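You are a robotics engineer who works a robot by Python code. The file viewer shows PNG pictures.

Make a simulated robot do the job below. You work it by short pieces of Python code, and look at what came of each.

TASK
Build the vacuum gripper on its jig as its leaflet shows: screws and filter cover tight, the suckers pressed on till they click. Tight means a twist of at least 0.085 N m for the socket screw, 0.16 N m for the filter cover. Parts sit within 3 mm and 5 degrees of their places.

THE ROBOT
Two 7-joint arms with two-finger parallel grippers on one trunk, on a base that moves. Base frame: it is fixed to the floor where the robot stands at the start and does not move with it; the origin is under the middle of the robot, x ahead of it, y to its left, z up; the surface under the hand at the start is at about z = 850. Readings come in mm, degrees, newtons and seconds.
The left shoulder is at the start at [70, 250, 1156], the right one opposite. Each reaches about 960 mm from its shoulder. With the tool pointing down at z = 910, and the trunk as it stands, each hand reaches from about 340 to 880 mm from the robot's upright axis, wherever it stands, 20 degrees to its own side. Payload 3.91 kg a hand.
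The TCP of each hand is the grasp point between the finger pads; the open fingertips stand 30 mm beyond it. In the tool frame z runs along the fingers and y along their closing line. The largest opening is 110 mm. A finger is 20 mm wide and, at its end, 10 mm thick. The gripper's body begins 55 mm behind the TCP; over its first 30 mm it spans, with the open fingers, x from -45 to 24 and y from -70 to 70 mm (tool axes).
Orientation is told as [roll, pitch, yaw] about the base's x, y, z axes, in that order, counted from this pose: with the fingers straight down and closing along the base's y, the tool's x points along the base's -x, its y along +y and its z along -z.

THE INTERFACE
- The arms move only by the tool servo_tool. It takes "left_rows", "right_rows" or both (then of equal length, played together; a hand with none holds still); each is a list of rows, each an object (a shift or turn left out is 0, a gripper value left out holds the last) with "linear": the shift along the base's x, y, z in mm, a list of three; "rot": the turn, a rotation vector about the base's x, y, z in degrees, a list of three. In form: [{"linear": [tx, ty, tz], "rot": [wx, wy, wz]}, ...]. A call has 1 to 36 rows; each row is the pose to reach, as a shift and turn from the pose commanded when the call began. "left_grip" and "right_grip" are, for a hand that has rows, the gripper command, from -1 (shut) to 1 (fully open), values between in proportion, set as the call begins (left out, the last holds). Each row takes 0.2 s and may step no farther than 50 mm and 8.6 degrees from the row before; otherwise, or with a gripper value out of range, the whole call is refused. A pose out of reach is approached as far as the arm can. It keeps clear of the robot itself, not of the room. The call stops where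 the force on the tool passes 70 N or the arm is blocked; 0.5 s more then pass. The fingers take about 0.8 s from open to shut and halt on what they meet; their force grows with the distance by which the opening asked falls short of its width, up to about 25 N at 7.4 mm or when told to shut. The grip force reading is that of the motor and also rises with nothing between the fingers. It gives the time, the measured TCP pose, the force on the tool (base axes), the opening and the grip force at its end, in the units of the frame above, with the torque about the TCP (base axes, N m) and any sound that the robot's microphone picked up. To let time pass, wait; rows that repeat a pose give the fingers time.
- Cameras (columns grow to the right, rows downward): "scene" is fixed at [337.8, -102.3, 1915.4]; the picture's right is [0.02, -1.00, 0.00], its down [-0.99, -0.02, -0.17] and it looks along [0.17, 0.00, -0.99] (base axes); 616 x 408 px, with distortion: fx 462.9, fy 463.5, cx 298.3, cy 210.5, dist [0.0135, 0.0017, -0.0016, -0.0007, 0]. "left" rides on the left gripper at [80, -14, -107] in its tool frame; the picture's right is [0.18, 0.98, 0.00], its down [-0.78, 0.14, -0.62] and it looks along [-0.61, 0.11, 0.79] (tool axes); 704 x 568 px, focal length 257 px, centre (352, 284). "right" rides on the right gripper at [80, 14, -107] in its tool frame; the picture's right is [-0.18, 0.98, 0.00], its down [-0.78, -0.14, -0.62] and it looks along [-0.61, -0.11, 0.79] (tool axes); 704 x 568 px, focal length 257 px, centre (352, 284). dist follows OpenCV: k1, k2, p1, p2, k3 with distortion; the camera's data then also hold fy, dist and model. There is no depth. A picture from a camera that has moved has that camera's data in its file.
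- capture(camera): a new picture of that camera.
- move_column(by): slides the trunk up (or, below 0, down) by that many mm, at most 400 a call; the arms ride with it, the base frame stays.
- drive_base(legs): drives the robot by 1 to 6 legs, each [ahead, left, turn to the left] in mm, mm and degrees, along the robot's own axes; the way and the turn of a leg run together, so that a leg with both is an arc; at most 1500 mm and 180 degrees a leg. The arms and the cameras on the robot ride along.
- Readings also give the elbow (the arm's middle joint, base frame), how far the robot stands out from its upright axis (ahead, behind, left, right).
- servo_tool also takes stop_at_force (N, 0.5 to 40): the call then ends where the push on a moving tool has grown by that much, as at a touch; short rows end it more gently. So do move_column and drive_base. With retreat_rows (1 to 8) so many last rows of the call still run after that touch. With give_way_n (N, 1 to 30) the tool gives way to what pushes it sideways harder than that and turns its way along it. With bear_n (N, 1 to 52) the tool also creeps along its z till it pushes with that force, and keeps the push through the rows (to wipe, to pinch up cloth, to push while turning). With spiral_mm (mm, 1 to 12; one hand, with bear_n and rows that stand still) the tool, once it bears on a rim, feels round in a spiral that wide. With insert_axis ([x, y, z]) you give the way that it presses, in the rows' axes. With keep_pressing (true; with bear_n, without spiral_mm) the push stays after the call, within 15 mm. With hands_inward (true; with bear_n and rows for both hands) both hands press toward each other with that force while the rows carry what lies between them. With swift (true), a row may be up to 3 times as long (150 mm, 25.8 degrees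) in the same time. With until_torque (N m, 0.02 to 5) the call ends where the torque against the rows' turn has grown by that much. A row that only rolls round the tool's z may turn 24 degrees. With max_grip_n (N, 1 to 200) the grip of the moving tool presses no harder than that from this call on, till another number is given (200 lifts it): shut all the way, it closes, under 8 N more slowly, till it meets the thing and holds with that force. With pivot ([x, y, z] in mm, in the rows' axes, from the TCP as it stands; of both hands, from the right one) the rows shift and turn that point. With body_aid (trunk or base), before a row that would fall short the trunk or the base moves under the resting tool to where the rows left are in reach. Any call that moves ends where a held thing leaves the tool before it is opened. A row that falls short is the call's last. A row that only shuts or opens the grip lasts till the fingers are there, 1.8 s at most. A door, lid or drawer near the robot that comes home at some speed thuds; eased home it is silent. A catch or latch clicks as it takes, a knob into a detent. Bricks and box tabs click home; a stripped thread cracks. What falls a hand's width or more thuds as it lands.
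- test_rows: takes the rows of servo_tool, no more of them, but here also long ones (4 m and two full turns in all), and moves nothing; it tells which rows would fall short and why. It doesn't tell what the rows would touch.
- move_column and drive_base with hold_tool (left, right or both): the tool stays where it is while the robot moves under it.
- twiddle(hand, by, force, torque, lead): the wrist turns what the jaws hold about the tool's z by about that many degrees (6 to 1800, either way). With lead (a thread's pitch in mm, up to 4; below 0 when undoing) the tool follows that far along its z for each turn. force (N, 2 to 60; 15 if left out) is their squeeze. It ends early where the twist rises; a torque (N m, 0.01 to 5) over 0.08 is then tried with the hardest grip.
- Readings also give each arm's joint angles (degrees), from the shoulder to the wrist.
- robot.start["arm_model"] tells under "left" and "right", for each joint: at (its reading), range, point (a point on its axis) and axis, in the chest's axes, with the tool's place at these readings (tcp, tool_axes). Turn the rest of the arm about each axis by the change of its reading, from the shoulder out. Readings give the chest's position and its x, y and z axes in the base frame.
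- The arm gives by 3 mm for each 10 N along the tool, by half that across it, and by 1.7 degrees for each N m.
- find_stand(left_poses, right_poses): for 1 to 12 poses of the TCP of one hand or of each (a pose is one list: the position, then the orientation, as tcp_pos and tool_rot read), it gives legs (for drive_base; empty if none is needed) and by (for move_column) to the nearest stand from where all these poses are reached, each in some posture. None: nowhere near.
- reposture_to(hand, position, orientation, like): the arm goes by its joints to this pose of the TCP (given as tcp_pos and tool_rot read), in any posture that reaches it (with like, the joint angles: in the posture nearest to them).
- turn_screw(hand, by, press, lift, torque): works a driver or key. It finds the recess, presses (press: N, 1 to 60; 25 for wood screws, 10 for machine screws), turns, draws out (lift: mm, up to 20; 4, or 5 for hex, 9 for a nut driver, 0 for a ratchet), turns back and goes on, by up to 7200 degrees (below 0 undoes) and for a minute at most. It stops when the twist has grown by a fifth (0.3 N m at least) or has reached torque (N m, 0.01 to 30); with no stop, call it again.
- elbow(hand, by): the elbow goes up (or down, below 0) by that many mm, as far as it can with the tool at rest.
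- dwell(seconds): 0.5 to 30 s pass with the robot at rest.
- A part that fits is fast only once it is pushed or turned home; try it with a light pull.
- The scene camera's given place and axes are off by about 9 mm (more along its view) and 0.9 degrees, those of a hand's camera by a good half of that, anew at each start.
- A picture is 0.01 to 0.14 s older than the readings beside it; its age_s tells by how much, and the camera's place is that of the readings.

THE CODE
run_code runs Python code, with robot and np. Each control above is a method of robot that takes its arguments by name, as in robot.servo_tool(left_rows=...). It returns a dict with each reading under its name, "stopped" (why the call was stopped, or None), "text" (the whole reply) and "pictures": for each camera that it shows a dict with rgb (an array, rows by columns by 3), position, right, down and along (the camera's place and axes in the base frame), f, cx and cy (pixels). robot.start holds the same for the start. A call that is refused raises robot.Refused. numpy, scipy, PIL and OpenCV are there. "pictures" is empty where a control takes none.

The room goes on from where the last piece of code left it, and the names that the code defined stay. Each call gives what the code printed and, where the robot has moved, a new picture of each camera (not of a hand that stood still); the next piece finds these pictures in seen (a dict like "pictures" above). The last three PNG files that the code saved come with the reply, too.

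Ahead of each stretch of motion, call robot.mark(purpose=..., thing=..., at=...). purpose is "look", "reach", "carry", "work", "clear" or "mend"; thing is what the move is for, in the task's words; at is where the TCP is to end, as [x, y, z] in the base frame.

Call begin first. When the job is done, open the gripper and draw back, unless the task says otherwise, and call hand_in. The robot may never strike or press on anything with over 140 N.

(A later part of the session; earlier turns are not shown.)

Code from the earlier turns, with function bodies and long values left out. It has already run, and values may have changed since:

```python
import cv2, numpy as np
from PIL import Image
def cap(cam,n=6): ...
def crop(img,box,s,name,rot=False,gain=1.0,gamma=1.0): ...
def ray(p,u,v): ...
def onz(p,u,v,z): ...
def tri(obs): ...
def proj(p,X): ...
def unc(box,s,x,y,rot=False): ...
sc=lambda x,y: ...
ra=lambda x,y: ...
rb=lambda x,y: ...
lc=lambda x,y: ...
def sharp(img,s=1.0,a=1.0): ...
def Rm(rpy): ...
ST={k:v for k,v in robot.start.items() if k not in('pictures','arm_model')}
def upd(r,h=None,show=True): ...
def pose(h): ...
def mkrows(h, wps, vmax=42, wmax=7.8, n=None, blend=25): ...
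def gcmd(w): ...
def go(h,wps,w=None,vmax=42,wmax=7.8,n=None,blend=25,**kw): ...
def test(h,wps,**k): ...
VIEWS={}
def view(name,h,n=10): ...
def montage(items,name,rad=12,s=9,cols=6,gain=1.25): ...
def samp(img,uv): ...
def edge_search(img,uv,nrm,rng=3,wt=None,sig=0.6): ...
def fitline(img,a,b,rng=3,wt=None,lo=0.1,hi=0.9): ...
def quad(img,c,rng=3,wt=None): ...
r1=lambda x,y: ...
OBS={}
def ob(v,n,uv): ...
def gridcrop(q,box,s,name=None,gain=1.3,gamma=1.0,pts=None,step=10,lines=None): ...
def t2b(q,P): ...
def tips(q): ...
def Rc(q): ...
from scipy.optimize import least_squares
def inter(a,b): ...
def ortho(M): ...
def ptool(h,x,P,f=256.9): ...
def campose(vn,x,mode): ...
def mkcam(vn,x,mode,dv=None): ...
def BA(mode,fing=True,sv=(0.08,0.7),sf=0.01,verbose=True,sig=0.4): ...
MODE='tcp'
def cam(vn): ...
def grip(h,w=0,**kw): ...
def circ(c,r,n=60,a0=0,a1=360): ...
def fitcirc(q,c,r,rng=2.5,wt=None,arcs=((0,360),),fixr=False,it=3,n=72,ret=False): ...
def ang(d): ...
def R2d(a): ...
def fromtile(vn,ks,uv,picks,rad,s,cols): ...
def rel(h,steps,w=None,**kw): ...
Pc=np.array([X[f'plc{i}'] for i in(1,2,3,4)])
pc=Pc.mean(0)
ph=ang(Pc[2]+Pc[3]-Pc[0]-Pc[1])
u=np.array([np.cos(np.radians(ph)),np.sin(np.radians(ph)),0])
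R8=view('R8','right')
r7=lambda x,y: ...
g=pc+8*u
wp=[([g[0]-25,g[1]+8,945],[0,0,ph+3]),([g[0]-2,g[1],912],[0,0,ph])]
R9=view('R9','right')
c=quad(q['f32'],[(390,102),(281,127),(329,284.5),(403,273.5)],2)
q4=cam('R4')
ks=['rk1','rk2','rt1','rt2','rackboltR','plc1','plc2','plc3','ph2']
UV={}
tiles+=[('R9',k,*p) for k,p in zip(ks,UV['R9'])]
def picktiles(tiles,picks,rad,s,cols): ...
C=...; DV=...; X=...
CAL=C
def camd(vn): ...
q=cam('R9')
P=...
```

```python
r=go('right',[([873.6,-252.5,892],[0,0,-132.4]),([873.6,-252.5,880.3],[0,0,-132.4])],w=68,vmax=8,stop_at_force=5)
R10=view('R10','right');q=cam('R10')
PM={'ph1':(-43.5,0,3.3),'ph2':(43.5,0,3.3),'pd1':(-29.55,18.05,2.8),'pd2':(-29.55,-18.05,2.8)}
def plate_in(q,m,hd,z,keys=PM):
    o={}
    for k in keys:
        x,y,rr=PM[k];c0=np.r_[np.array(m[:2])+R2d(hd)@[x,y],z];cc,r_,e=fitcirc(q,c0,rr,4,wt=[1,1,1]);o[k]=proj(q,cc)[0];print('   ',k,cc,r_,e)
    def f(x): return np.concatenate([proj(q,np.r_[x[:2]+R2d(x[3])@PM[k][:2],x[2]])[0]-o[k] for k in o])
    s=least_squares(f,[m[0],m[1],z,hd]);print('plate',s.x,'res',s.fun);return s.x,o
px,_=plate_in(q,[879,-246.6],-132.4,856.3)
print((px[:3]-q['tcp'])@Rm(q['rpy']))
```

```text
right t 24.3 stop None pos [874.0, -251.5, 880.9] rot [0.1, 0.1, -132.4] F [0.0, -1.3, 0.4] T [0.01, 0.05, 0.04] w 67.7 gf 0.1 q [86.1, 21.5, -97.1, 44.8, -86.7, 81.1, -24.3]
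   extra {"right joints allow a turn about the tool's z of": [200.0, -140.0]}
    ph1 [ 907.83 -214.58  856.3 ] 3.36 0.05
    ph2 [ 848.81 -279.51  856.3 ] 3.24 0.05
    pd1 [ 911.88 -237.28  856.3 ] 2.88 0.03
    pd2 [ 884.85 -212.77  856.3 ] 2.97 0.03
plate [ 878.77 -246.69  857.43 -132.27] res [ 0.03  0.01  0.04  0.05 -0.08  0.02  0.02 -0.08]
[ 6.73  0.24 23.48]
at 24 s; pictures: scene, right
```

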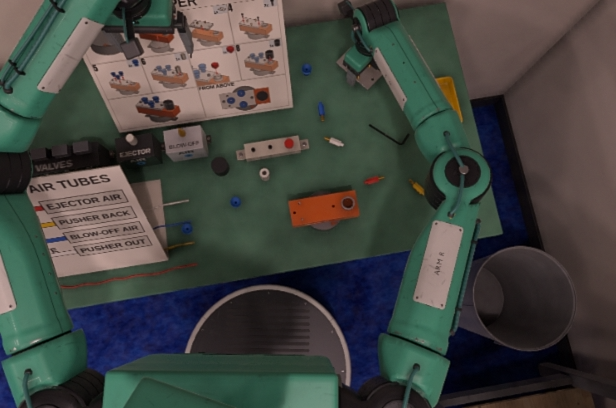

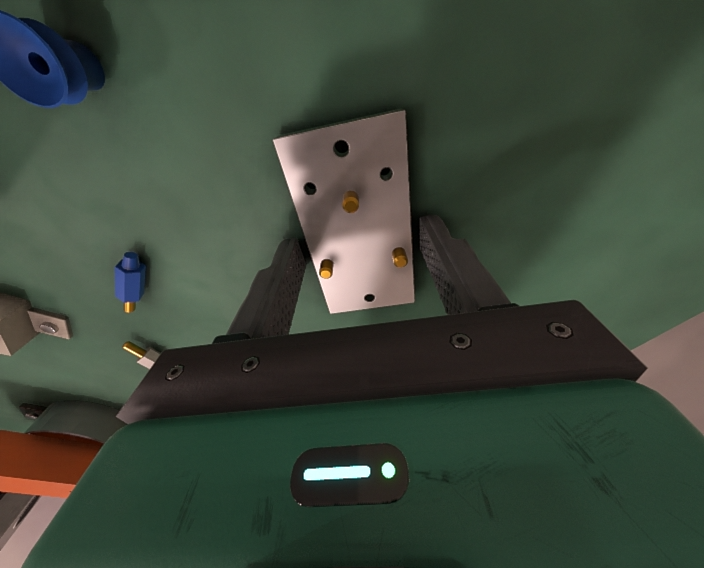

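```python
r=grip('right',0)
if 50<ST['right_grip_width']<58:
    robot.mark(purpose='carry',thing='sucker plate',at=[519,-143.4,941.5])
    r=go('right',[([872,-251,915],[0,0,-132]),([800,-229,975],[0,0,-120]),([545,-151,975],[0,0,-79.7]),([519,-143.4,957],[0,0,-79.7])])
    R11=view('R11','right');q=cam('R11')
    P=t2b(q,[6.73,0,23.5])[0]
    px,_=plate_in(q,P,q['rpy'][2],P[2]);print((px[:3]-q['tcp'])@Rm(q['rpy']))
    gridcrop(q,(240,80,480,340),4.5,'b.png',lines=[proj(q,circ(X['jig'],44))],pts=proj(q,[X[k] for k in('H1','D1','D2','B0','B1')]),step=20)
    ks=['rk1','rk2','rt1','rt2','whitetip','bluetip','redend','red']
    tiles=[('R11',k,*p) for k,p in zip(ks,proj(q,[X[k] for k in ks]))];montage(tiles,'a.png',10,10,4,1.3)
```

```text
right t 25.4 stop None pos [874.3, -251.4, 880.9] rot [-0.1, 0.0, -132.4] F [0.6, 0.9, 0.3] T [-0.03, 0.08, -0.02] w 55.5 gf 24.6 q [86.1, 21.3, -97.0, 44.5, -86.6, 81.2, -24.5]
   extra {'left_mean force': [0.1, -0.11, -0.25], 'right_mean force': [-0.11, 0.04, 0.88], "right joints allow a turn about the tool's z of": [200.0, -140.0]}
right t 28.5 stop None pos [517.3, -142.7, 957.1] rot [0.2, 0.0, -79.5] F [0.1, -0.6, -1.1] T [-0.01, 0.0, -0.03] w 55.5 gf 25.0 q [95.8, 42.7, -97.6, 126.7, -89.2, 84.5, -16.8]
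   extra {"right joints allow a turn about the tool's z of": [190.0, -150.0]}
    ph1 [507.81 -93.51 933.6 ] 3.48 0.04
    ph2 [ 523.79 -179.09  933.6 ] 3.19 0.06
    pd1 [ 528.18 -103.98  933.6 ] 2.88 0.05
    pd2 [ 492.77 -110.5   933.6 ] 3.01 0.04
plate [ 515.83 -136.3   933.58  -79.47] res [ 0.17  0.04 -0.01 -0.05 -0.01 -0.1  -0.16  0.09]
[ 6.56 -0.36 23.52]
at 28 s; pictures: scene, right, b.png, a.png
```

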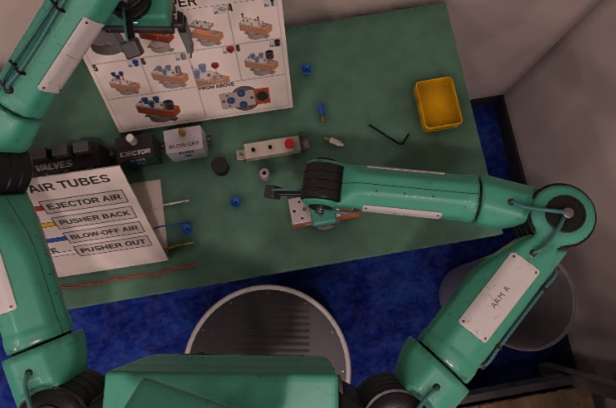

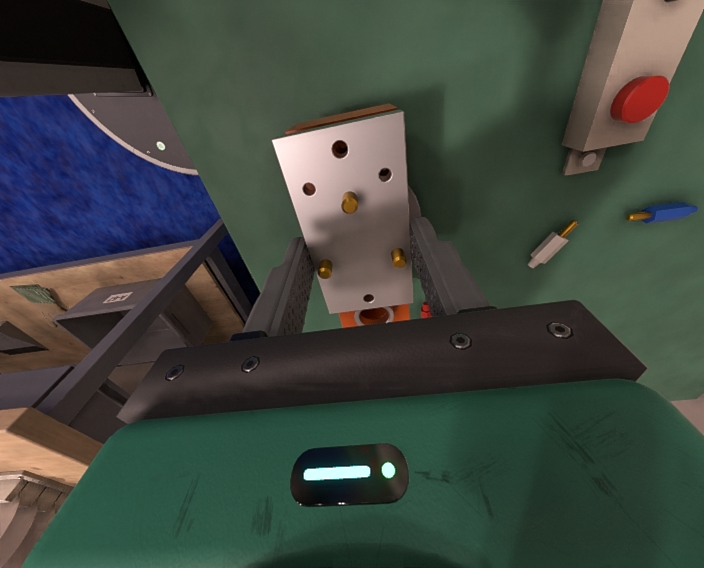

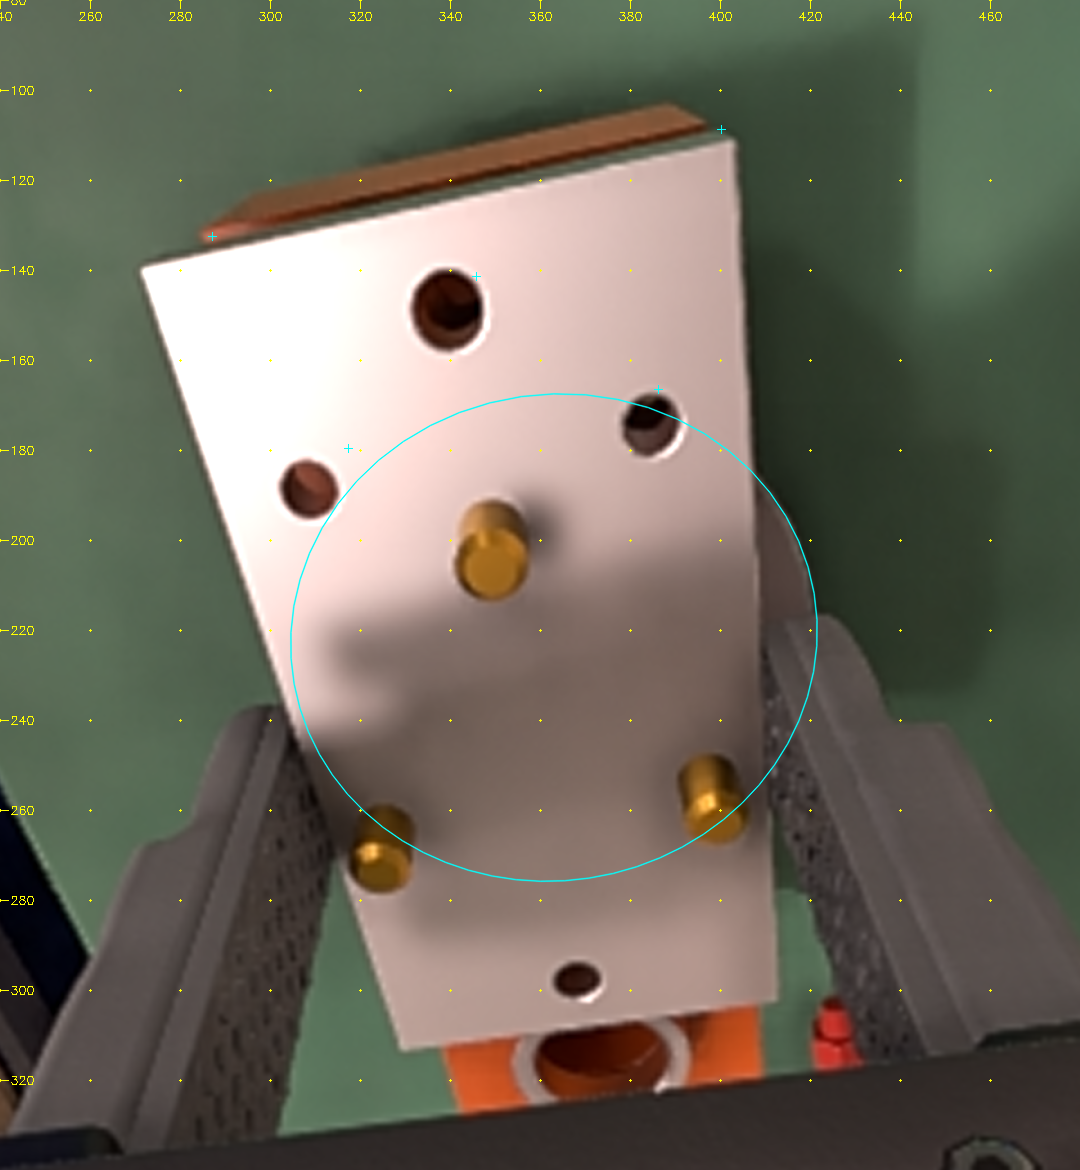

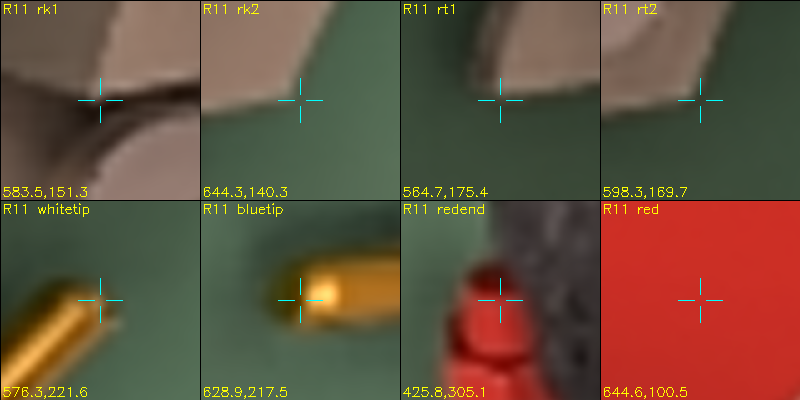

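```python
def W(b,P): 
    P=np.atleast_2d(P).astype(float); return np.c_[b[:2]+P[:,:2]@R2d(b[3]).T,b[2]+P[:,2]]
def fitmodel(q,b0,lines=(),circs=(),pts=(),prior=(5,5,2,0.3),rng=4,it=3,verbose=True):
    # lines: (P0,P1,wt) in part frame; circs: (c,r,arcs,wt); pts: (P,uv)
    b=np.array(b0,float);b0=b.copy()
    for k in range(it):
        PP=[];EE=[];NN=[];ID=[]
        for j,(a,c,wt) in enumerate(lines):
            a=np.array(a,float);c=np.array(c,float);L=np.linalg.norm(np.diff(proj(q,W(b,[a,c])),axis=0))
            P=a+np.linspace(0,1,int(np.clip(L/2,5,25)))[:,None]*(c-a);uv=proj(q,W(b,P));d=uv[-1]-uv[0];n=np.tile(np.array([-d[1],d[0]])/np.linalg.norm(d),(len(P),1))
            e,s=edge_search(q['f32'],uv,n,rng if k==0 else 1.8,wt);ok=s>max(0.3*np.median(s),2);PP.append(P[ok]);EE.append(e[ok]);NN.append(n[ok]);ID+=[j]*ok.sum()
        for j,(c,r_,arcs,wt) in enumerate(circs):
            P=np.vstack([circ(c,r_,max(4,int(30*(a1-a0)/360)),a0,a1) for a0,a1 in arcs]);rad=(P-c)/r_;uv=proj(q,W(b,P))
            tg=proj(q,W(b,P+0.01*np.cross([0,0,1],rad)))-uv;n=np.stack([-tg[:,1],tg[:,0]],1);n/=np.linalg.norm(n,axis=1)[:,None];n*=np.sign(np.sum(n*(proj(q,W(b,P+0.01*rad))-uv),1))[:,None]
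            e,s=edge_search(q['f32'],uv,n,rng if k==0 else 1.8,wt);ok=s>max(0.3*np.median(s),2);PP.append(P[ok]);EE.append(e[ok]);NN.append(n[ok]);ID+=[100+j]*ok.sum()
        PP=np.vstack(PP);EE=np.vstack(EE);NN=np.vstack(NN);ID=np.array(ID)
        def f(x):
            o=[np.sum((proj(q,W(x,PP))-EE)*NN,1)/0.5]
            for P,uv in pts: o.append((proj(q,W(x,P))[0]-uv)/0.3)
            o=np.concatenate(o);return np.r_[o/(1+o**2)**.25,(x-b0)/np.array(prior)]
        s=least_squares(f,b);b=s.x
    e=np.sum((proj(q,W(b,PP))-EE)*NN,1)
    if verbose: print('fit',b,'sd',np.sqrt(np.diag(np.linalg.inv(s.jac.T@s.jac))),{int(i):(round(float(np.median(e[ID==i])),2),int((ID==i).sum())) for i in np.unique(ID)})
    return b
full=((0,360),)
bl=[((-52.5,-26,0),(-52.5,26,0),None),((-50,28,0),(95,28,0),None),((-50,-28,0),(95,-28,0),None),((97.5,-27,0),(97.5,-14,0),None),((97.5,27,0),(97.5,14,0),None)]
b7=fitmodel(cam('R7'),[517.8,-137,910,-79.7],bl,[((-43.5,0,0),3.15,full,[1,0,0]),((43.5,0,0),3.15,full,[1,0,0])])
q7=cam('R7')
for h in(6,7,8,9):
    cc,r_,e=fitcirc(q7,onz(q7,371.3,277.5,b7[2]+h),14.5,2,wt=[0,-1,-1],arcs=((50,310),));ci=fitcirc(q7,cc,11,2,wt=[0,1,1]);print(h,(cc[:2]-b7[:2])@R2d(b7[3]),r_,e,(ci[0][:2]-b7[:2])@R2d(b7[3]),ci[1])
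cc=fitcirc(q7,W(b7,[75.5,0,0])[0],14.4,2.5,wt=[1,0,0],arcs=((170,250),),fixr=True);print('neck foot',(cc[0][:2]-b7[:2])@R2d(b7[3]))
q=cam('R11')
b=fitmodel(q,[516.3,-136,910,-79.7],[((-52.5,-26,-30),(-52.5,26,-30),None),((74,28,0),(92,28,0),None),((74,-28,0),(92,-28,0),None)],pts=[((-52.5,-28,0),(284.3,131.7)),((-52.5,28,0),(397.5,107.3))],rng=2.5)
print('corr',b-px)
```

```text
fit [ 517.91 -136.82  910.22  -79.66] sd [0.04 0.04 0.14 0.05] {0: (0.05, 25), 1: (0.05, 25), 2: (-0.04, 25), 3: (0.02, 7), 4: (0.09, 7), 100: (0.2, 30), 101: (0.27, 30)}
6 [78.23 -0.1 ] 15.33 0.15 [77.77 -0.17] 11.41
7 [77.47 -0.06] 15.24 0.15 [77.02 -0.12] 11.35
8 [76.71 -0.02] 15.15 0.15 [76.26 -0.08] 11.28
9 [75.95  0.03] 15.05 0.15 [75.5  -0.03] 11.21
neck foot [77.16 -1.21]
fit [ 516.55 -136.54  909.87  -79.77] sd [0.08 0.06 0.41 0.06] {0: (0.08, 25), 1: (-0.05, 7), 2: (-0.02, 6)}
corr [  0.72  -0.24 -23.71  -0.3 ]
at 28 s; pictures: none, as the robot has not moved
```

```python
r=rel('right',[(0.75,-0.15,-z,-0.2,0,-0.25) for z in(2,5,7.5,9.5,11,12.5,14,15.2,16.4,17.4,18.2)],stop_at_force=5)
R12=view('R12','right');q=cam('R12')
P=t2b(q,[6.56,-0.36,23.5])[0]
px,_=plate_in(q,P,q['rpy'][2],P[2]);print((px[:3]-q['tcp'])@Rm(q['rpy']))
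gridcrop(q,(240,80,480,340),4.5,'b.png',lines=[proj(q,circ(X['jig'],44))],step=20)
```

```text
right t 31.1 stop stopped in row 10 (right hand): the force on the tool changed by as much as was asked; the commanded pose now lies on the row's line, as far along as the tool got pos [518.4, -143.8, 942.4] rot [0.4, 0.0, -79.7] F [0.1, 0.4, 0.0] T [0.03, 0.07, 0.01] w 55.5 gf 25.1 q [94.2, 42.8, -98.4, 126.6, -91.4, 83.5, -16.5]
   extra {"right joints allow a turn about the tool's z of": [190.0, -150.0], 'stopped in row 10 (right hand)': "the force on the tool changed by as much as was asked; the commanded pose now lies on the row's line, as far along as the tool got"}
    ph1 [509.23 -94.54 918.9 ] 3.47 0.03
    ph2 [ 524.74 -180.13  918.9 ] 3.18 0.06
    pd1 [ 529.52 -105.05  918.9 ] 2.93 0.05
    pd2 [ 494.08 -111.38  918.9 ] 3.03 0.05
plate [ 517.01 -137.34  918.81  -79.77] res [ 0.14 -0.04 -0.01 -0.07 -0.01 -0.03 -0.13  0.13]
[ 6.6  -0.38 23.59]
at 31 s; pictures: scene, right, b.png
```

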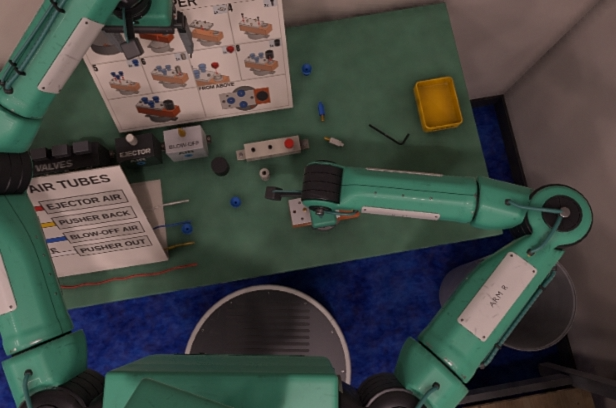

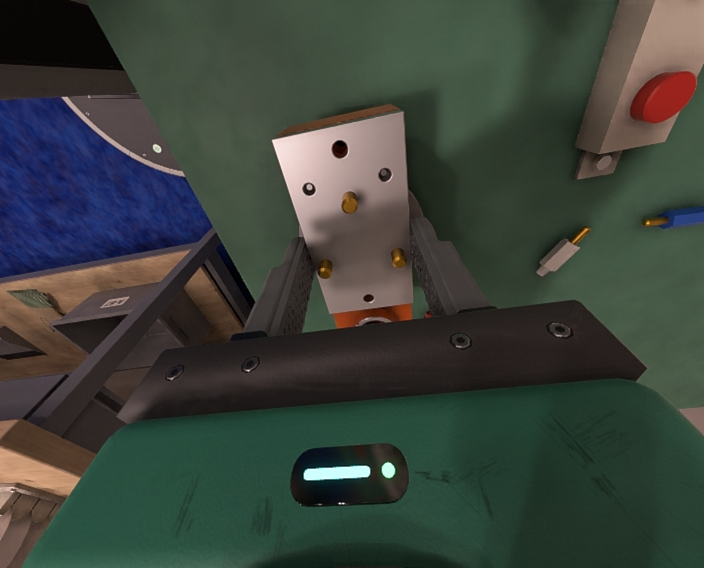

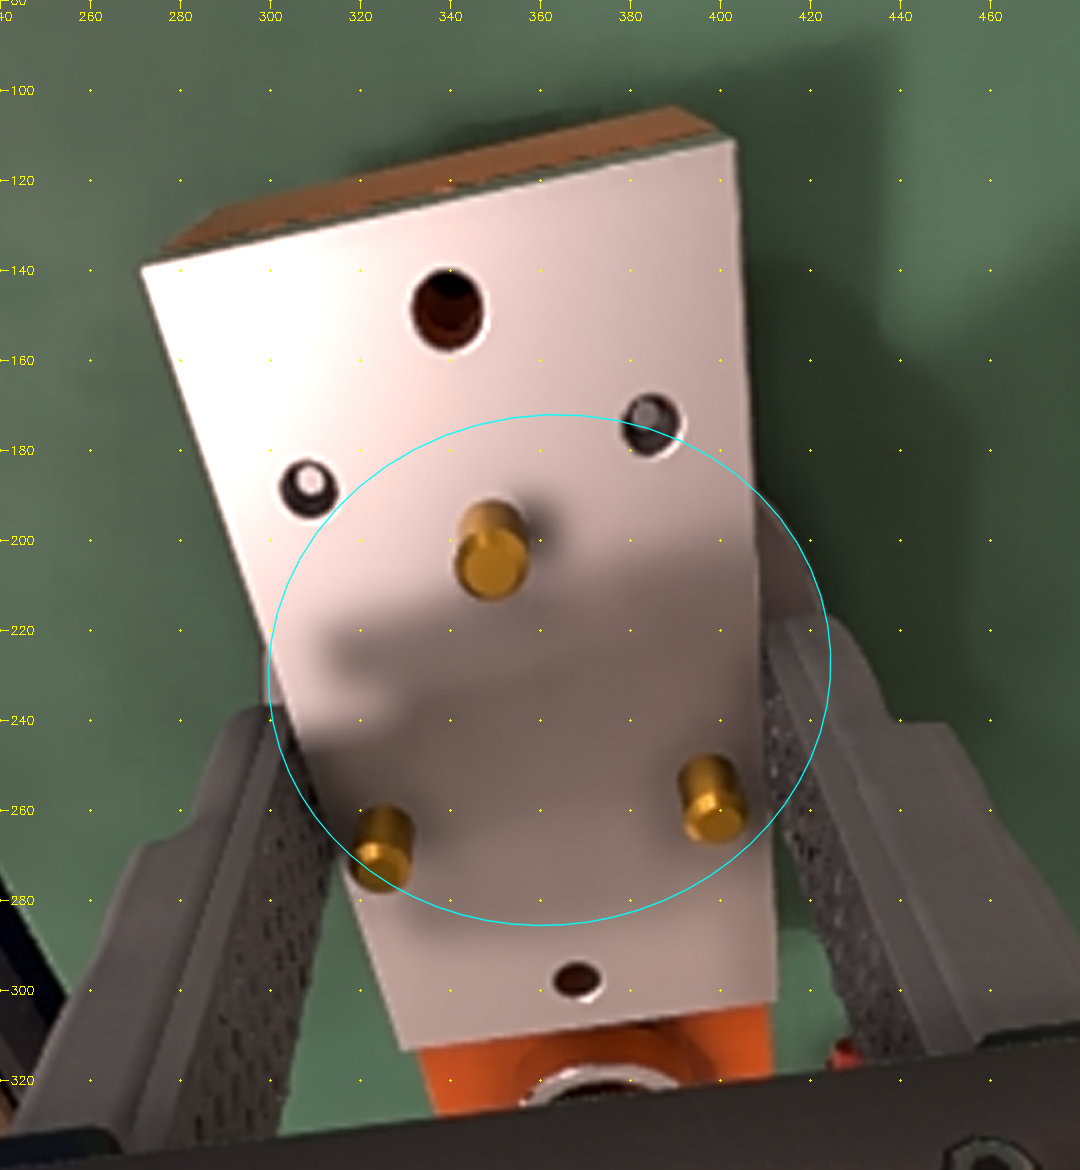

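```python
robot.mark(purpose='clear',thing='sucker plate',at=[519,-143,978])
r=rel('right',[(0,0,0),(0,0,4),(0,0,18),(1,1,35)],w=68)
R13=view('R13','right');q=cam('R13')
p13,_=plate_in(q,[517.5,-137],-79.7,918.5)
robot.mark(purpose='reach',thing='socket screw',at=[671.4,-34.1,902])
r=go('right',[([655,-46,962],[0,0,-79.7]),([671.4,-34.1,922],[0,0,-79.7])],w=26)
R14=view('R14','right');q=cam('R14')
gridcrop(q,(250,100,480,340),4.5,'b.png',pts=proj(q,[X[k] for k in('screw1','screw2','red','rk1','rk2','rk3','rk4')]),step=20)
gridcrop(R13,(250,80,480,340),4.5,'a.png',step=20,gain=1.1)
```

```text
right t 32.7 stop None pos [519.8, -141.6, 976.1] rot [0.3, 0.1, -79.7] F [0.0, -0.1, -0.1] T [-0.03, 0.0, 0.01] w 68.5 gf 0.0 q [96.9, 42.7, -95.6, 126.4, -86.9, 86.1, -16.8]
   extra {"right joints allow a turn about the tool's z of": [190.0, -150.0]}
    ph1 [509.54 -94.1  918.5 ] 3.41 0.04
    ph2 [ 524.94 -179.63  918.5 ] 3.18 0.07
    pd1 [ 529.7  -104.64  918.5 ] 2.88 0.04
    pd2 [ 494.39 -110.94  918.5 ] 2.98 0.06
plate [ 517.25 -136.98  918.14  -79.82] res [ 0.05  0.01 -0.03 -0.1   0.11 -0.03 -0.14  0.1 ]
right t 35.4 stop None pos [670.1, -35.6, 921.9] rot [-0.2, 0.1, -79.8] F [0.1, 0.3, 0.3] T [0.0, 0.02, 0.02] w 26.6 gf 0.1 q [90.9, 21.3, -97.1, 92.1, -89.6, 83.0, -29.4]
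   extra {"right joints allow a turn about the tool's z of": [200.0, -140.0]}
at 35 s; pictures: scene, right, b.png, a.png
```

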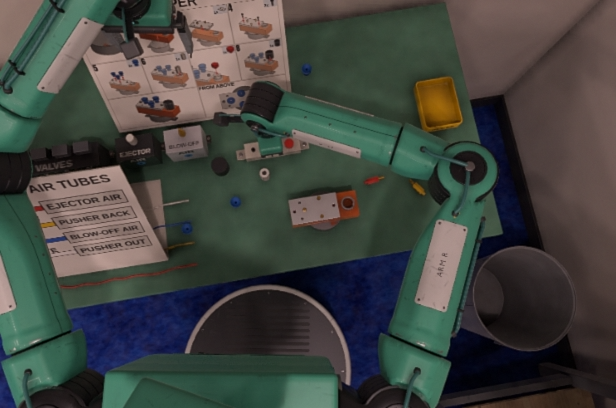

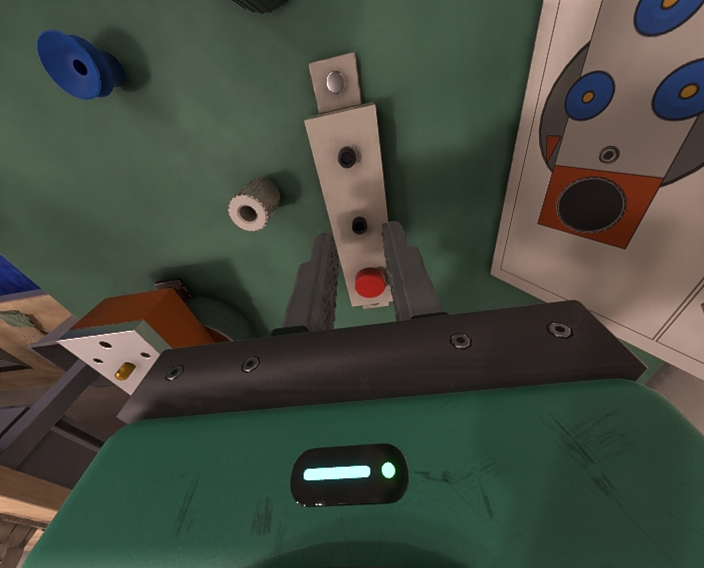

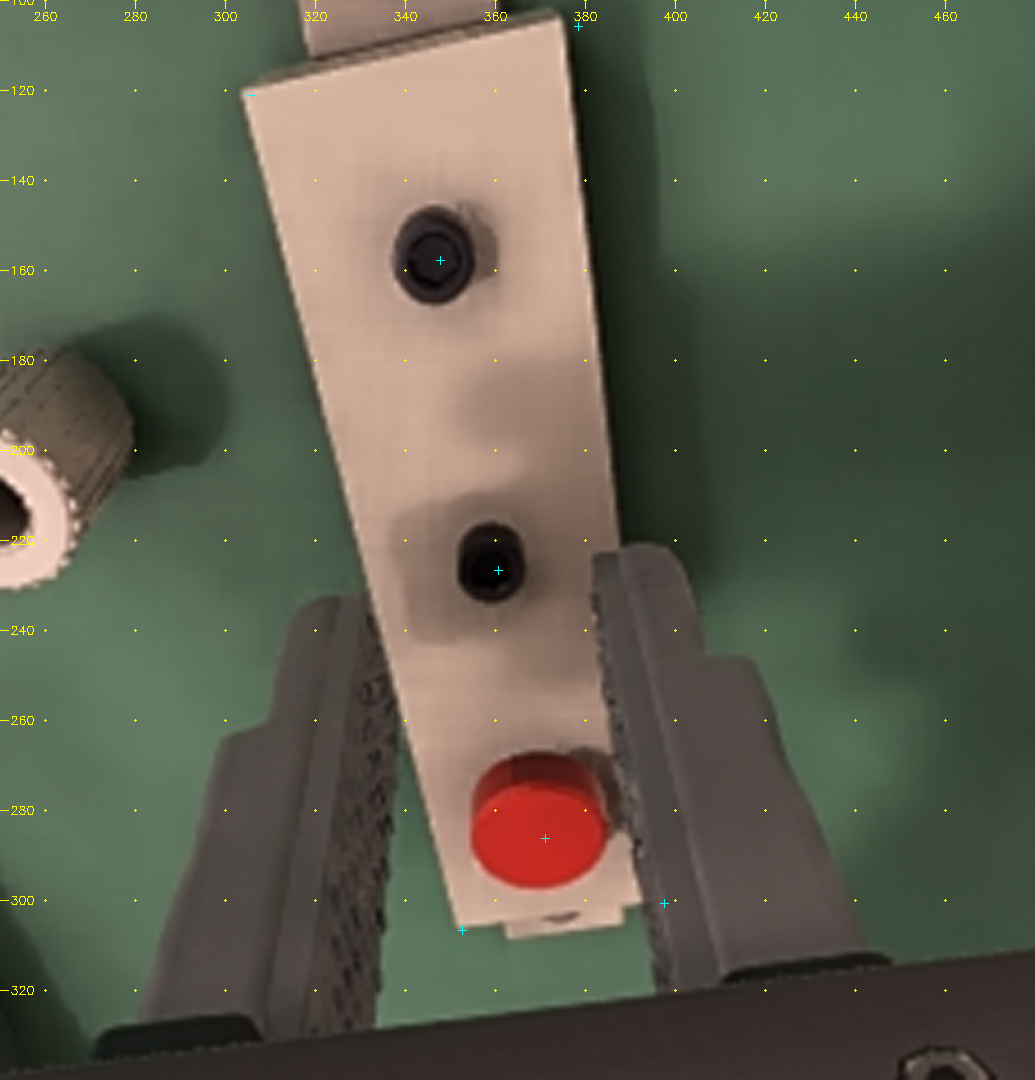

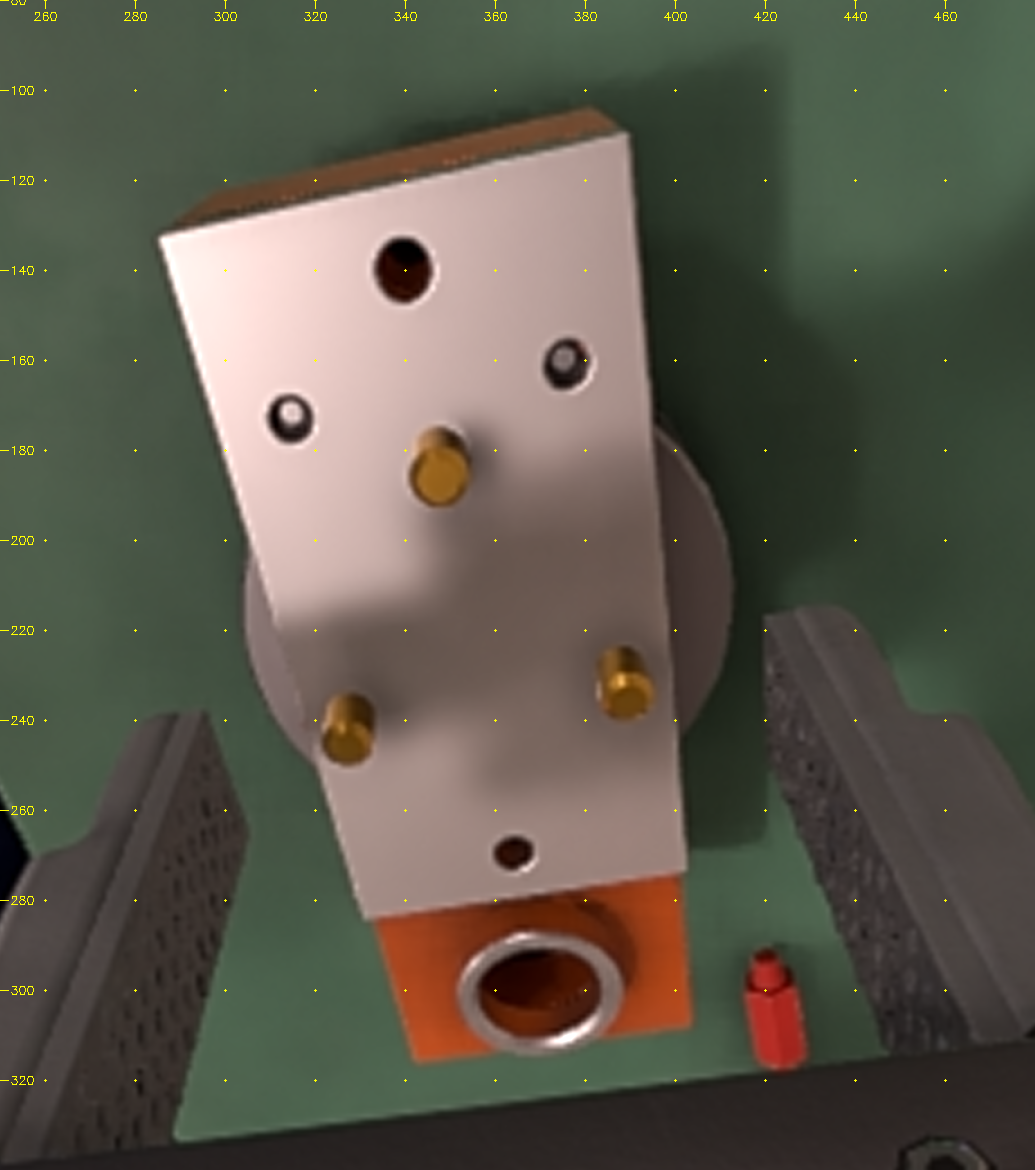

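```python
q=cam('R14');im=q['f32']
l0=fitline(im,(375,103.5),(303.5,120),1.5);l1=fitline(im,(303.5,120),(351.5,305.5),2,hi=.55);l2=fitline(im,(375,103.5),(387.5,222),2);l3=fitline(im,(351.5,305.5),(361,304.5),1.5)
ob('R14','rk3',inter(l0,l2));ob('R14','rk4',inter(l0,l1));ob('R14','rk1',(351.4,305.6));ob('R14','rt1',(362.5,308.3));ob('R14','rt2',(388.3,305.2))
picktiles(tiles,[(91,97),(290,98),(487,94),(690,98)],10,10,4)
for vn,arcs in(('R14',((170,390),)),('R11',((-110,70),)),('R8',((-110,70),))):
    qq=cam(vn);c,rr,e=fitcirc(qq,X['red'],11,3,arcs=arcs,wt=[0,1,1]);print(vn,c,rr,e);ob(vn,'red',proj(qq,c)[0])
for vn in('R14','L0','R0'):
    qq=cam(vn);c,rr,e=fitcirc(qq,X['filter'],4.5,3,wt=[1,1,1]);print(vn,'filter',c,rr,e,fitcirc(qq,c,10.5,3,wt=[-1,-1,-1]));ob(vn,'filter',proj(qq,c)[0])
for k in('screw1','screw2'):
    c,rr,e=fitcirc(q,X[k],4.3,3,wt=[1,1,1],arcs=((180,380),));print(k,c,rr,e);ob('R14',k,proj(q,c)[0])
    c,rr,e=fitcirc(q,np.r_[X[k][:2],870],4.3,3,wt=[1,1,1],arcs=((0,200),));print(k,'foot',c,rr,e)
    OBS.pop(('L0',k),None);OBS.pop(('S0',k),None)
ob('R13','Q1',(389.5,109));ob('R13','Q2',(284.8,132.6))
for k in('ph1','pd1','pd2','ph2'): ob('R13','Q'+k,proj(cam('R13'),W(p13,[*PM[k][:2],0]))[0])
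for k,uv in(('ph1',(105.5,345)),('pd1',(145.5,354.5)),('pd2',(98,360))):
    c,rr,e=fitcirc(q,onz(q,*uv,918.2),3,2,wt=[1,1,1]);print(k,c,rr,e,W(p13,[*PM[k][:2],0]));ob('R14','Q'+k,proj(q,c)[0])
Xs=dict(X)
CAL,DV,X=BA('tcp',True,sv=(0.1,1.0));Xs.update(X)
for k in['rk1','rk2','rk3','rk4','rt1','rt2','red','filter','Qph1','Qpd1']: print(k,X[k])
a=gridcrop(q,(325,135,375,185),12,gain=1.5,gamma=.6);b_=gridcrop(q,(335,200,385,250),12,gain=1.5,gamma=.6);Image.fromarray(np.hstack([a,b_])).save('a.png')
gridcrop(q,(20,15,300,245),4.5,'b.png',gain=1.5,step=20)
```

```text
R14 [678.59 -78.45 878.23] 10.87 0.05
R11 [678.96 -78.49 878.23] 10.98 0.05
R8 [679.17 -78.77 878.23] 11.01 0.04
R14 filter [606.39 -22.33 881.72] 4.79 0.06 (array([605.92, -22.54, 881.72]), np.float64(10.55), np.float64(0.12))
L0 filter [606.03 -22.51 881.72] 4.67 0.04 (array([606.11, -22.61, 881.72]), np.float64(10.92), np.float64(0.08))
R0 filter [606.17 -22.55 881.72] 4.77 0.13 (array([606.1 , -22.43, 881.72]), np.float64(11.01), np.float64(0.14))
screw1 [663.19   4.89 874.  ] 4.82 0.02
screw1 foot [663.06   5.04 870.  ] 4.76 0.07
screw2 [670.47 -34.36 874.82] 4.68 0.04
screw2 foot [670.44 -33.9  870.  ] 4.59 0.05
ph1 [509.31 -93.56 918.2 ] 3.1 0.11 [[509.56 -94.16 918.14]]
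pd1 [ 529.44 -104.24  918.2 ] 2.65 0.07 [[ 529.79 -104.7   918.14]]
pd2 [ 494.19 -110.5   918.2 ] 2.5 0.16 [[ 494.26 -111.09  918.14]]
mode tcp fing True cost 111.3 dof 252
   right [-0.17 -0.23 -0.02 -8.33 -4.71  7.02  0.  ] +- [0.14 0.1  0.09 0.37 0.33 0.35 0.01]
   left [-0.3  -0.27  0.08 -7.36 -0.6   1.26 -0.  ] +- [0.17 0.12 0.1  0.5  0.43 0.46 0.01]
   scene [ 0.08 -0.05  0.42  1.95 -5.54  2.41 -0.  ] +- [0.22 0.27 0.09 4.02 5.2  2.5  0.01]
   {'L0': [-0.02, -0.03, -0.01, 0.39, -0.21, -0.57], 'L1': [0.0, 0.03, 0.02, -0.64, -0.21, 0.15], 'R0': [-0.04, -0.04, -0.02, 0.42, -0.36, 0.2], 'R1': [0.04, -0.03, -0.02, 0.01, 0.08, 1.02], 'R11': [-0.01, -0.02, 0.01, 0.45, -0.19, 0.02], 'R13': [-0.0, -0.0, 0.0, 0.1, -0.1, 0.08], 'R14': [-0.01, -0.01, -0.02, 0.72, -0.22, 0.42], 'R2': [0.02, -0.0, 0.09, -1.14, 0.22, -0.31], 'R4': [0.01, 0.04, 0.07, -1.13, 0.38, -0.24], 'R5': [0.06, 0.05, -0.0, -0.14, 1.15, -0.37], 'R7': [0.0, -0.0, -0.01, 0.01, -0.22, -0.16], 'R8': [0.01, 0.04, -0.01, 0.39, 0.2, -0.52], 'R9': [-0.04, -0.05, -0.01, 0.52, -0.43, 0.25]}
   big {('R0', 'fing1'): [-0.2, 1.0, -0.1, -0.2]}
rk1 [ 666.13 -106.45  869.74]
rk2 [701.69 -99.97 869.87]
rk3 [678.11  27.9  871.11]
rk4 [642.51  21.28 869.91]
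rt1 [ 675.9  -126.59  851.53]
rt2 [ 699.29 -122.54  851.53]
red [679.2  -78.61 878.45]
filter [606.72 -22.91 881.35]
Qph1 [509.62 -94.21 918.41]
Qpd1 [ 529.87 -104.75  918.46]
at 35 s; pictures: a.png, b.png
```

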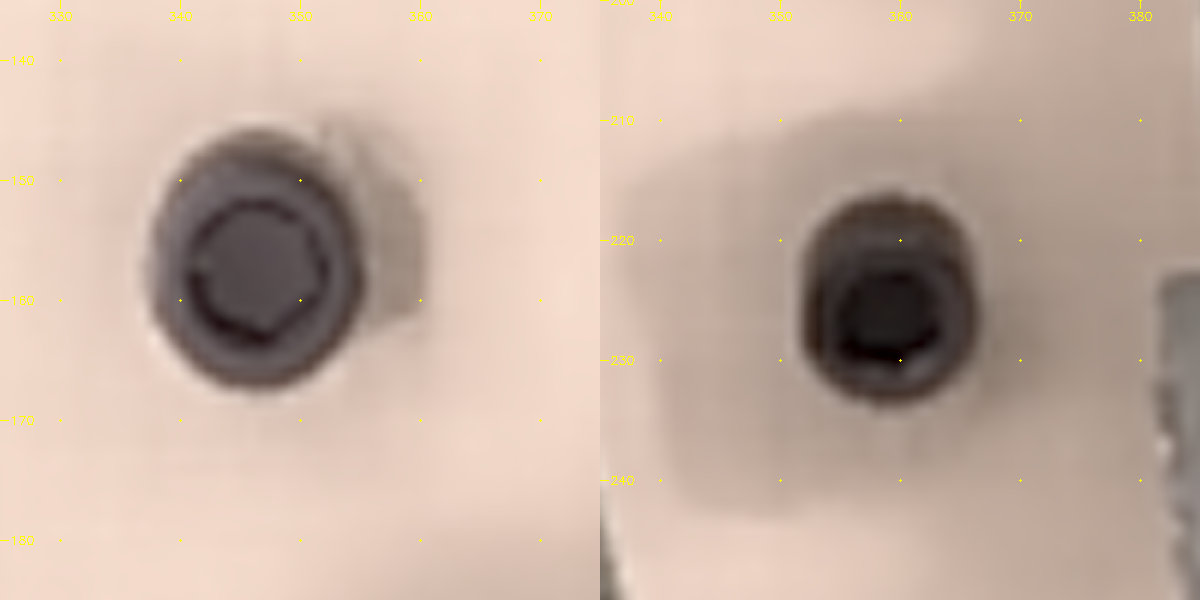

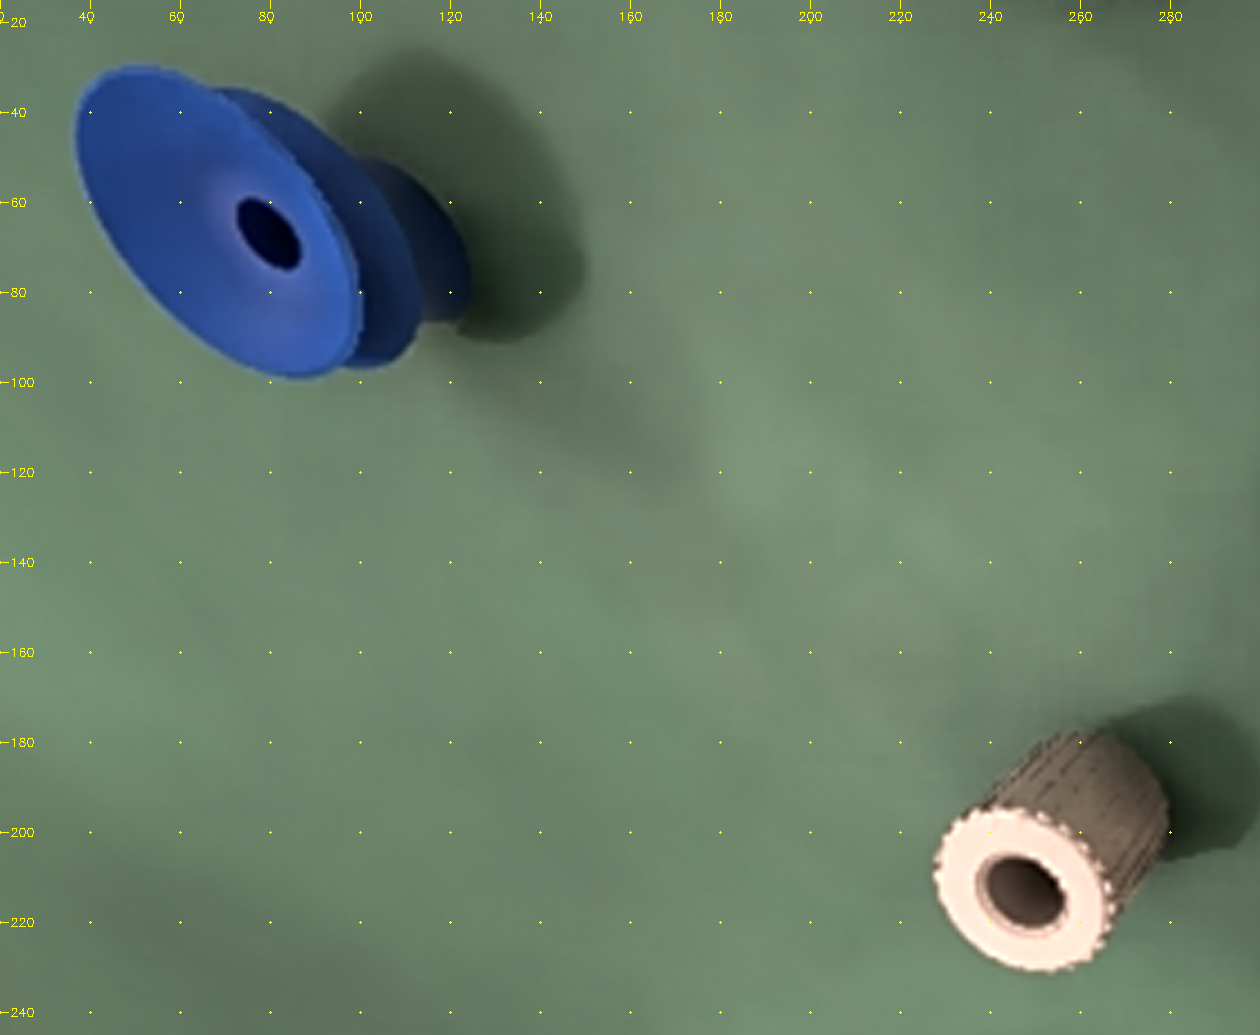

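```python
CAL['right'][4]+=0.25
q=cam('R14')
RK=np.array([onz(q,*OBS[('R14',k)],869.5) for k in('rk3','rk4','rk1')]);rh=ang(RK[2]-RK[1]);print(np.linalg.norm(RK[0]-RK[1]),np.linalg.norm(RK[2]-RK[1]),rh)
r0=(RK[0]+RK[1])/2;rack=np.r_[r0,rh]
s2=fitcirc(q,[670.5,-34.1,875.5],4.7,2,wt=[1,1,1],arcs=((180,380),))[0];s1=fitcirc(q,[663.2,5,875.5],4.7,2,wt=[1,1,1],arcs=((180,380),))[0];rd=fitcirc(q,[678.8,-78.5,878],10.9,2,wt=[0,1,1],arcs=((170,390),))[0]
RL={k:np.r_[(v[:2]-r0[:2])@R2d(rh),v[2]-869.5] for k,v in dict(s1=s1,s2=s2,red=rd).items()};print(s2,RL)
hw=np.linalg.norm(RK[0]-RK[1])/2
r=go('right',[([s2[0],s2[1],910],[0,0,-79.7]),([s2[0],s2[1],900.6],[0,0,-79.7])],w=20,vmax=7,stop_at_force=4)
R15=view('R15','right');q=cam('R15')
rl=[((0,-16,0),(0,16,0),None),((3,hw,0),(55,hw,0),None),((3,-hw,0),(55,-hw,0),None)]
b=fitmodel(q,rack,rl,[(RL['s1'],4.8,((180,380),),[1,1,1])])
print('screw top in tool',(W(b,RL['s2'])-q['tcp'])@Rm(q['rpy']))
gridcrop(q,(290,130,430,320),6,'b.png',step=20,lines=[proj(q,circ(W(b,RL['s2'])[0],4.8))],pts=proj(q,tips(q)))
```

```text
36.21920176425336 129.40361871836367 -79.51227913697579
[670.7  -33.99 875.5 ] {'s1': array([19.91,  0.02,  6.  ]), 's2': array([59.81, -0.  ,  6.  ]), 'red': array([105.15,  -0.08,   8.5 ])}
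right t 36.9 stop None pos [670.9, -35.4, 902.1] rot [0.1, -0.6, -79.8] F [-0.5, 0.1, 0.7] T [0.03, -0.05, 0.02] w 20.4 gf 0.1 q [89.5, 20.6, -98.2, 91.4, -91.4, 81.9, -29.2]
   extra {"right joints allow a turn about the tool's z of": [200.0, -140.0]}
fit [659.35  23.23 869.81 -79.53] sd [0.06 0.05 0.24 0.11] {0: (-0.02, 25), 1: (0.02, 23), 2: (-0.02, 23), 100: (0.01, 14)}
screw top in tool [[ 0.21 -0.75 26.29]]
at 37 s; pictures: scene, right, b.png
```

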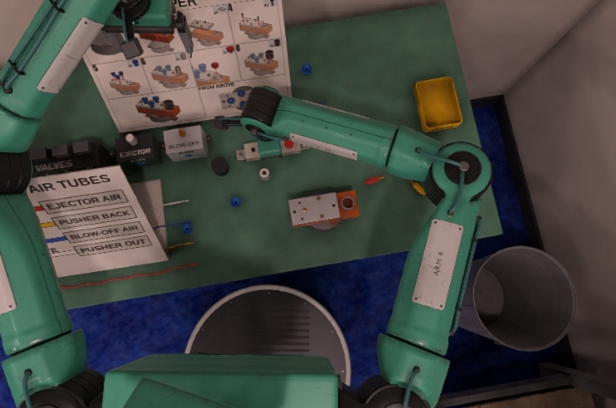

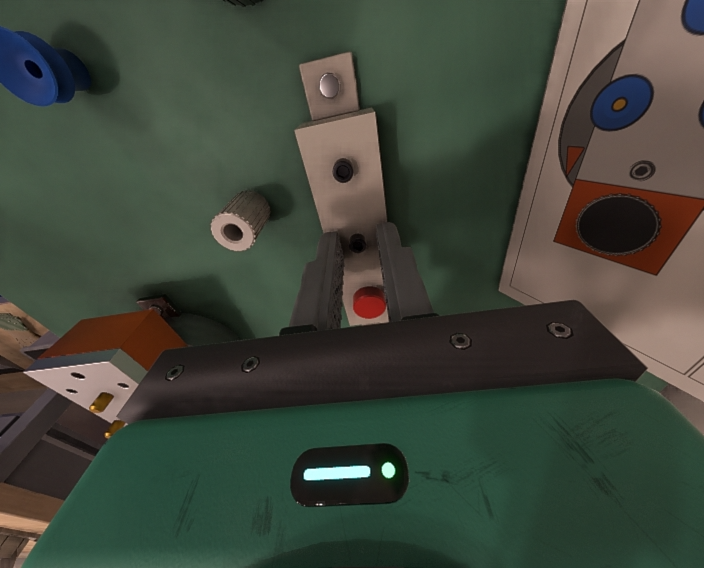

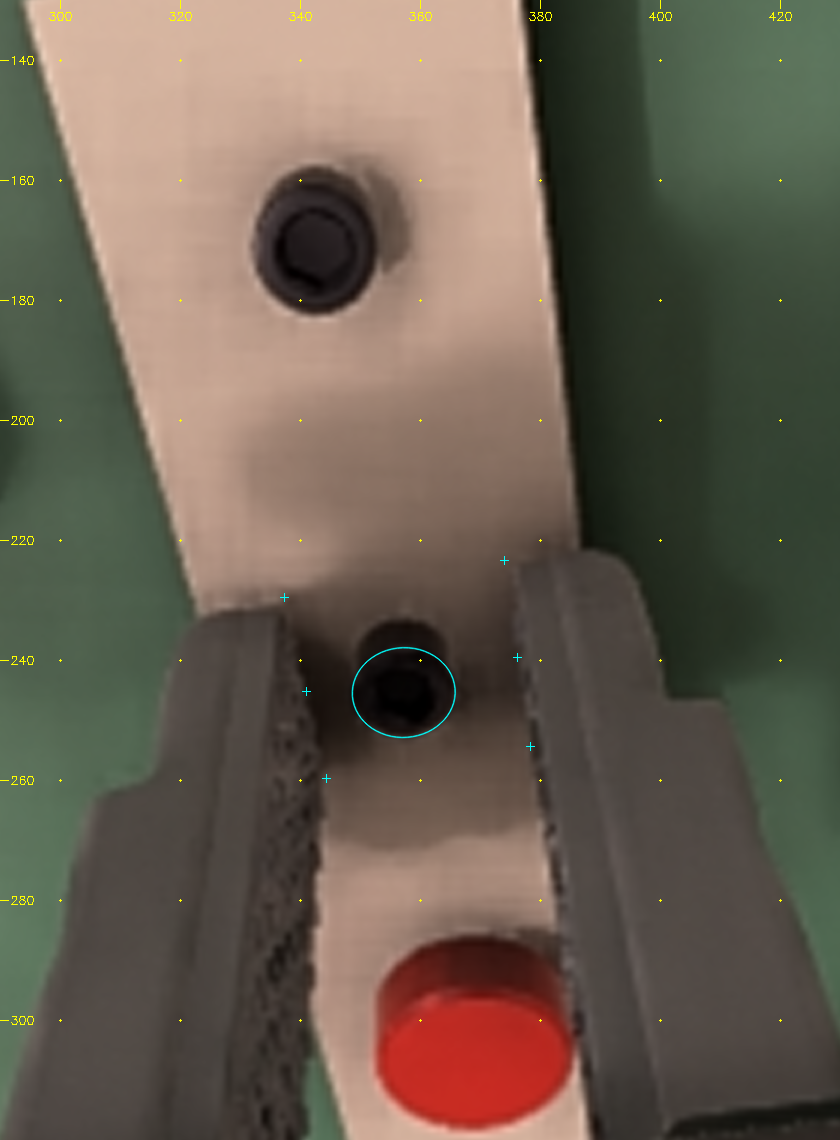

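```python
p,e=pose('right')
r=go('right',[(p+[-0.6,0.3,-1.4],[0,-0.1,-79.7])],n=2,stop_at_force=4)
q=view('R16','right',6);q=cam('R16')
b=fitmodel(q,rack,rl,[(RL['s1'],4.8,((180,380),),[1,1,1])])
st=((W(b,RL['s2'])-q['tcp'])@Rm(q['rpy']))[0];print('screw top in tool',st)
if st[2]<26 and abs(st[1])<1.2:
    r=grip('right',0)
    q=view('R17','right',6);q=cam('R17')
    gridcrop(q,(310,190,410,290),9,'b.png',gain=1.6,gamma=.7)
```

```text
right t 38.2 stop stopped in row 2 (right hand): the force on the tool changed by as much as was asked; the commanded pose now lies on the row's line, as far along as the tool got pos [671.0, -35.2, 902.1] rot [0.1, -0.1, -79.8] F [0.4, -0.1, 0.5] T [-0.03, 0.0, 0.01] w 20.4 gf 0.1 q [89.3, 20.8, -98.1, 91.4, -91.3, 81.6, -29.4]
   extra {"right joints allow a turn about the tool's z of": [200.0, -140.0], 'stopped in row 2 (right hand)': "the force on the tool changed by as much as was asked; the commanded pose now lies on the row's line, as far along as the tool got"}
fit [659.29  23.26 869.88 -79.49] sd [0.06 0.05 0.24 0.11] {0: (-0.0, 25), 1: (0.02, 23), 2: (0.02, 23), 100: (-0.04, 14)}
screw top in tool [-0.15 -0.89 26.22]
at 38 s; pictures: scene
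```

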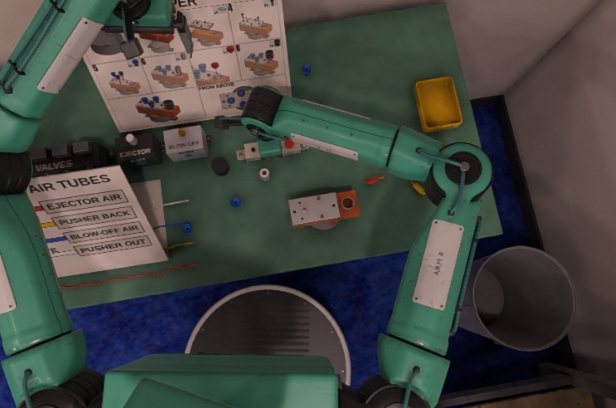

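```python
r=rel('right',[(-0.7,0,0.6)]*4,w=0)
q=view('R17','right',8);q=cam('R17')
b=fitmodel(q,rack,rl,[(RL['s1'],4.8,((180,380),),[1,1,1])])
st=((W(b,RL['s2'])-q['tcp'])@Rm(q['rpy']))[0];print('screw top in tool',st)
gridcrop(q,(310,190,410,290),9,'b.png',gain=1.6,gamma=.7)
```

```text
right t 39.3 stop None pos [670.9, -35.0, 902.1] rot [0.0, -0.1, -79.8] F [-0.4, -1.1, -0.6] T [-0.02, 0.02, 0.03] w 8.7 gf 24.8 q [89.3, 20.7, -98.0, 91.4, -91.2, 81.6, -29.4]
   extra {'left_mean force': [-0.13, -0.41, 0.05], 'right_mean force': [-0.81, -0.1, -0.01], "right joints allow a turn about the tool's z of": [200.0, -140.0]}
fit [659.3   23.26 869.88 -79.52] sd [0.06 0.05 0.24 0.11] {0: (-0.05, 25), 1: (0.02, 24), 2: (-0.02, 25), 100: (-0.04, 14)}
screw top in tool [-0.37 -0.81 26.22]
at 39 s; pictures: scene, right, b.png
```

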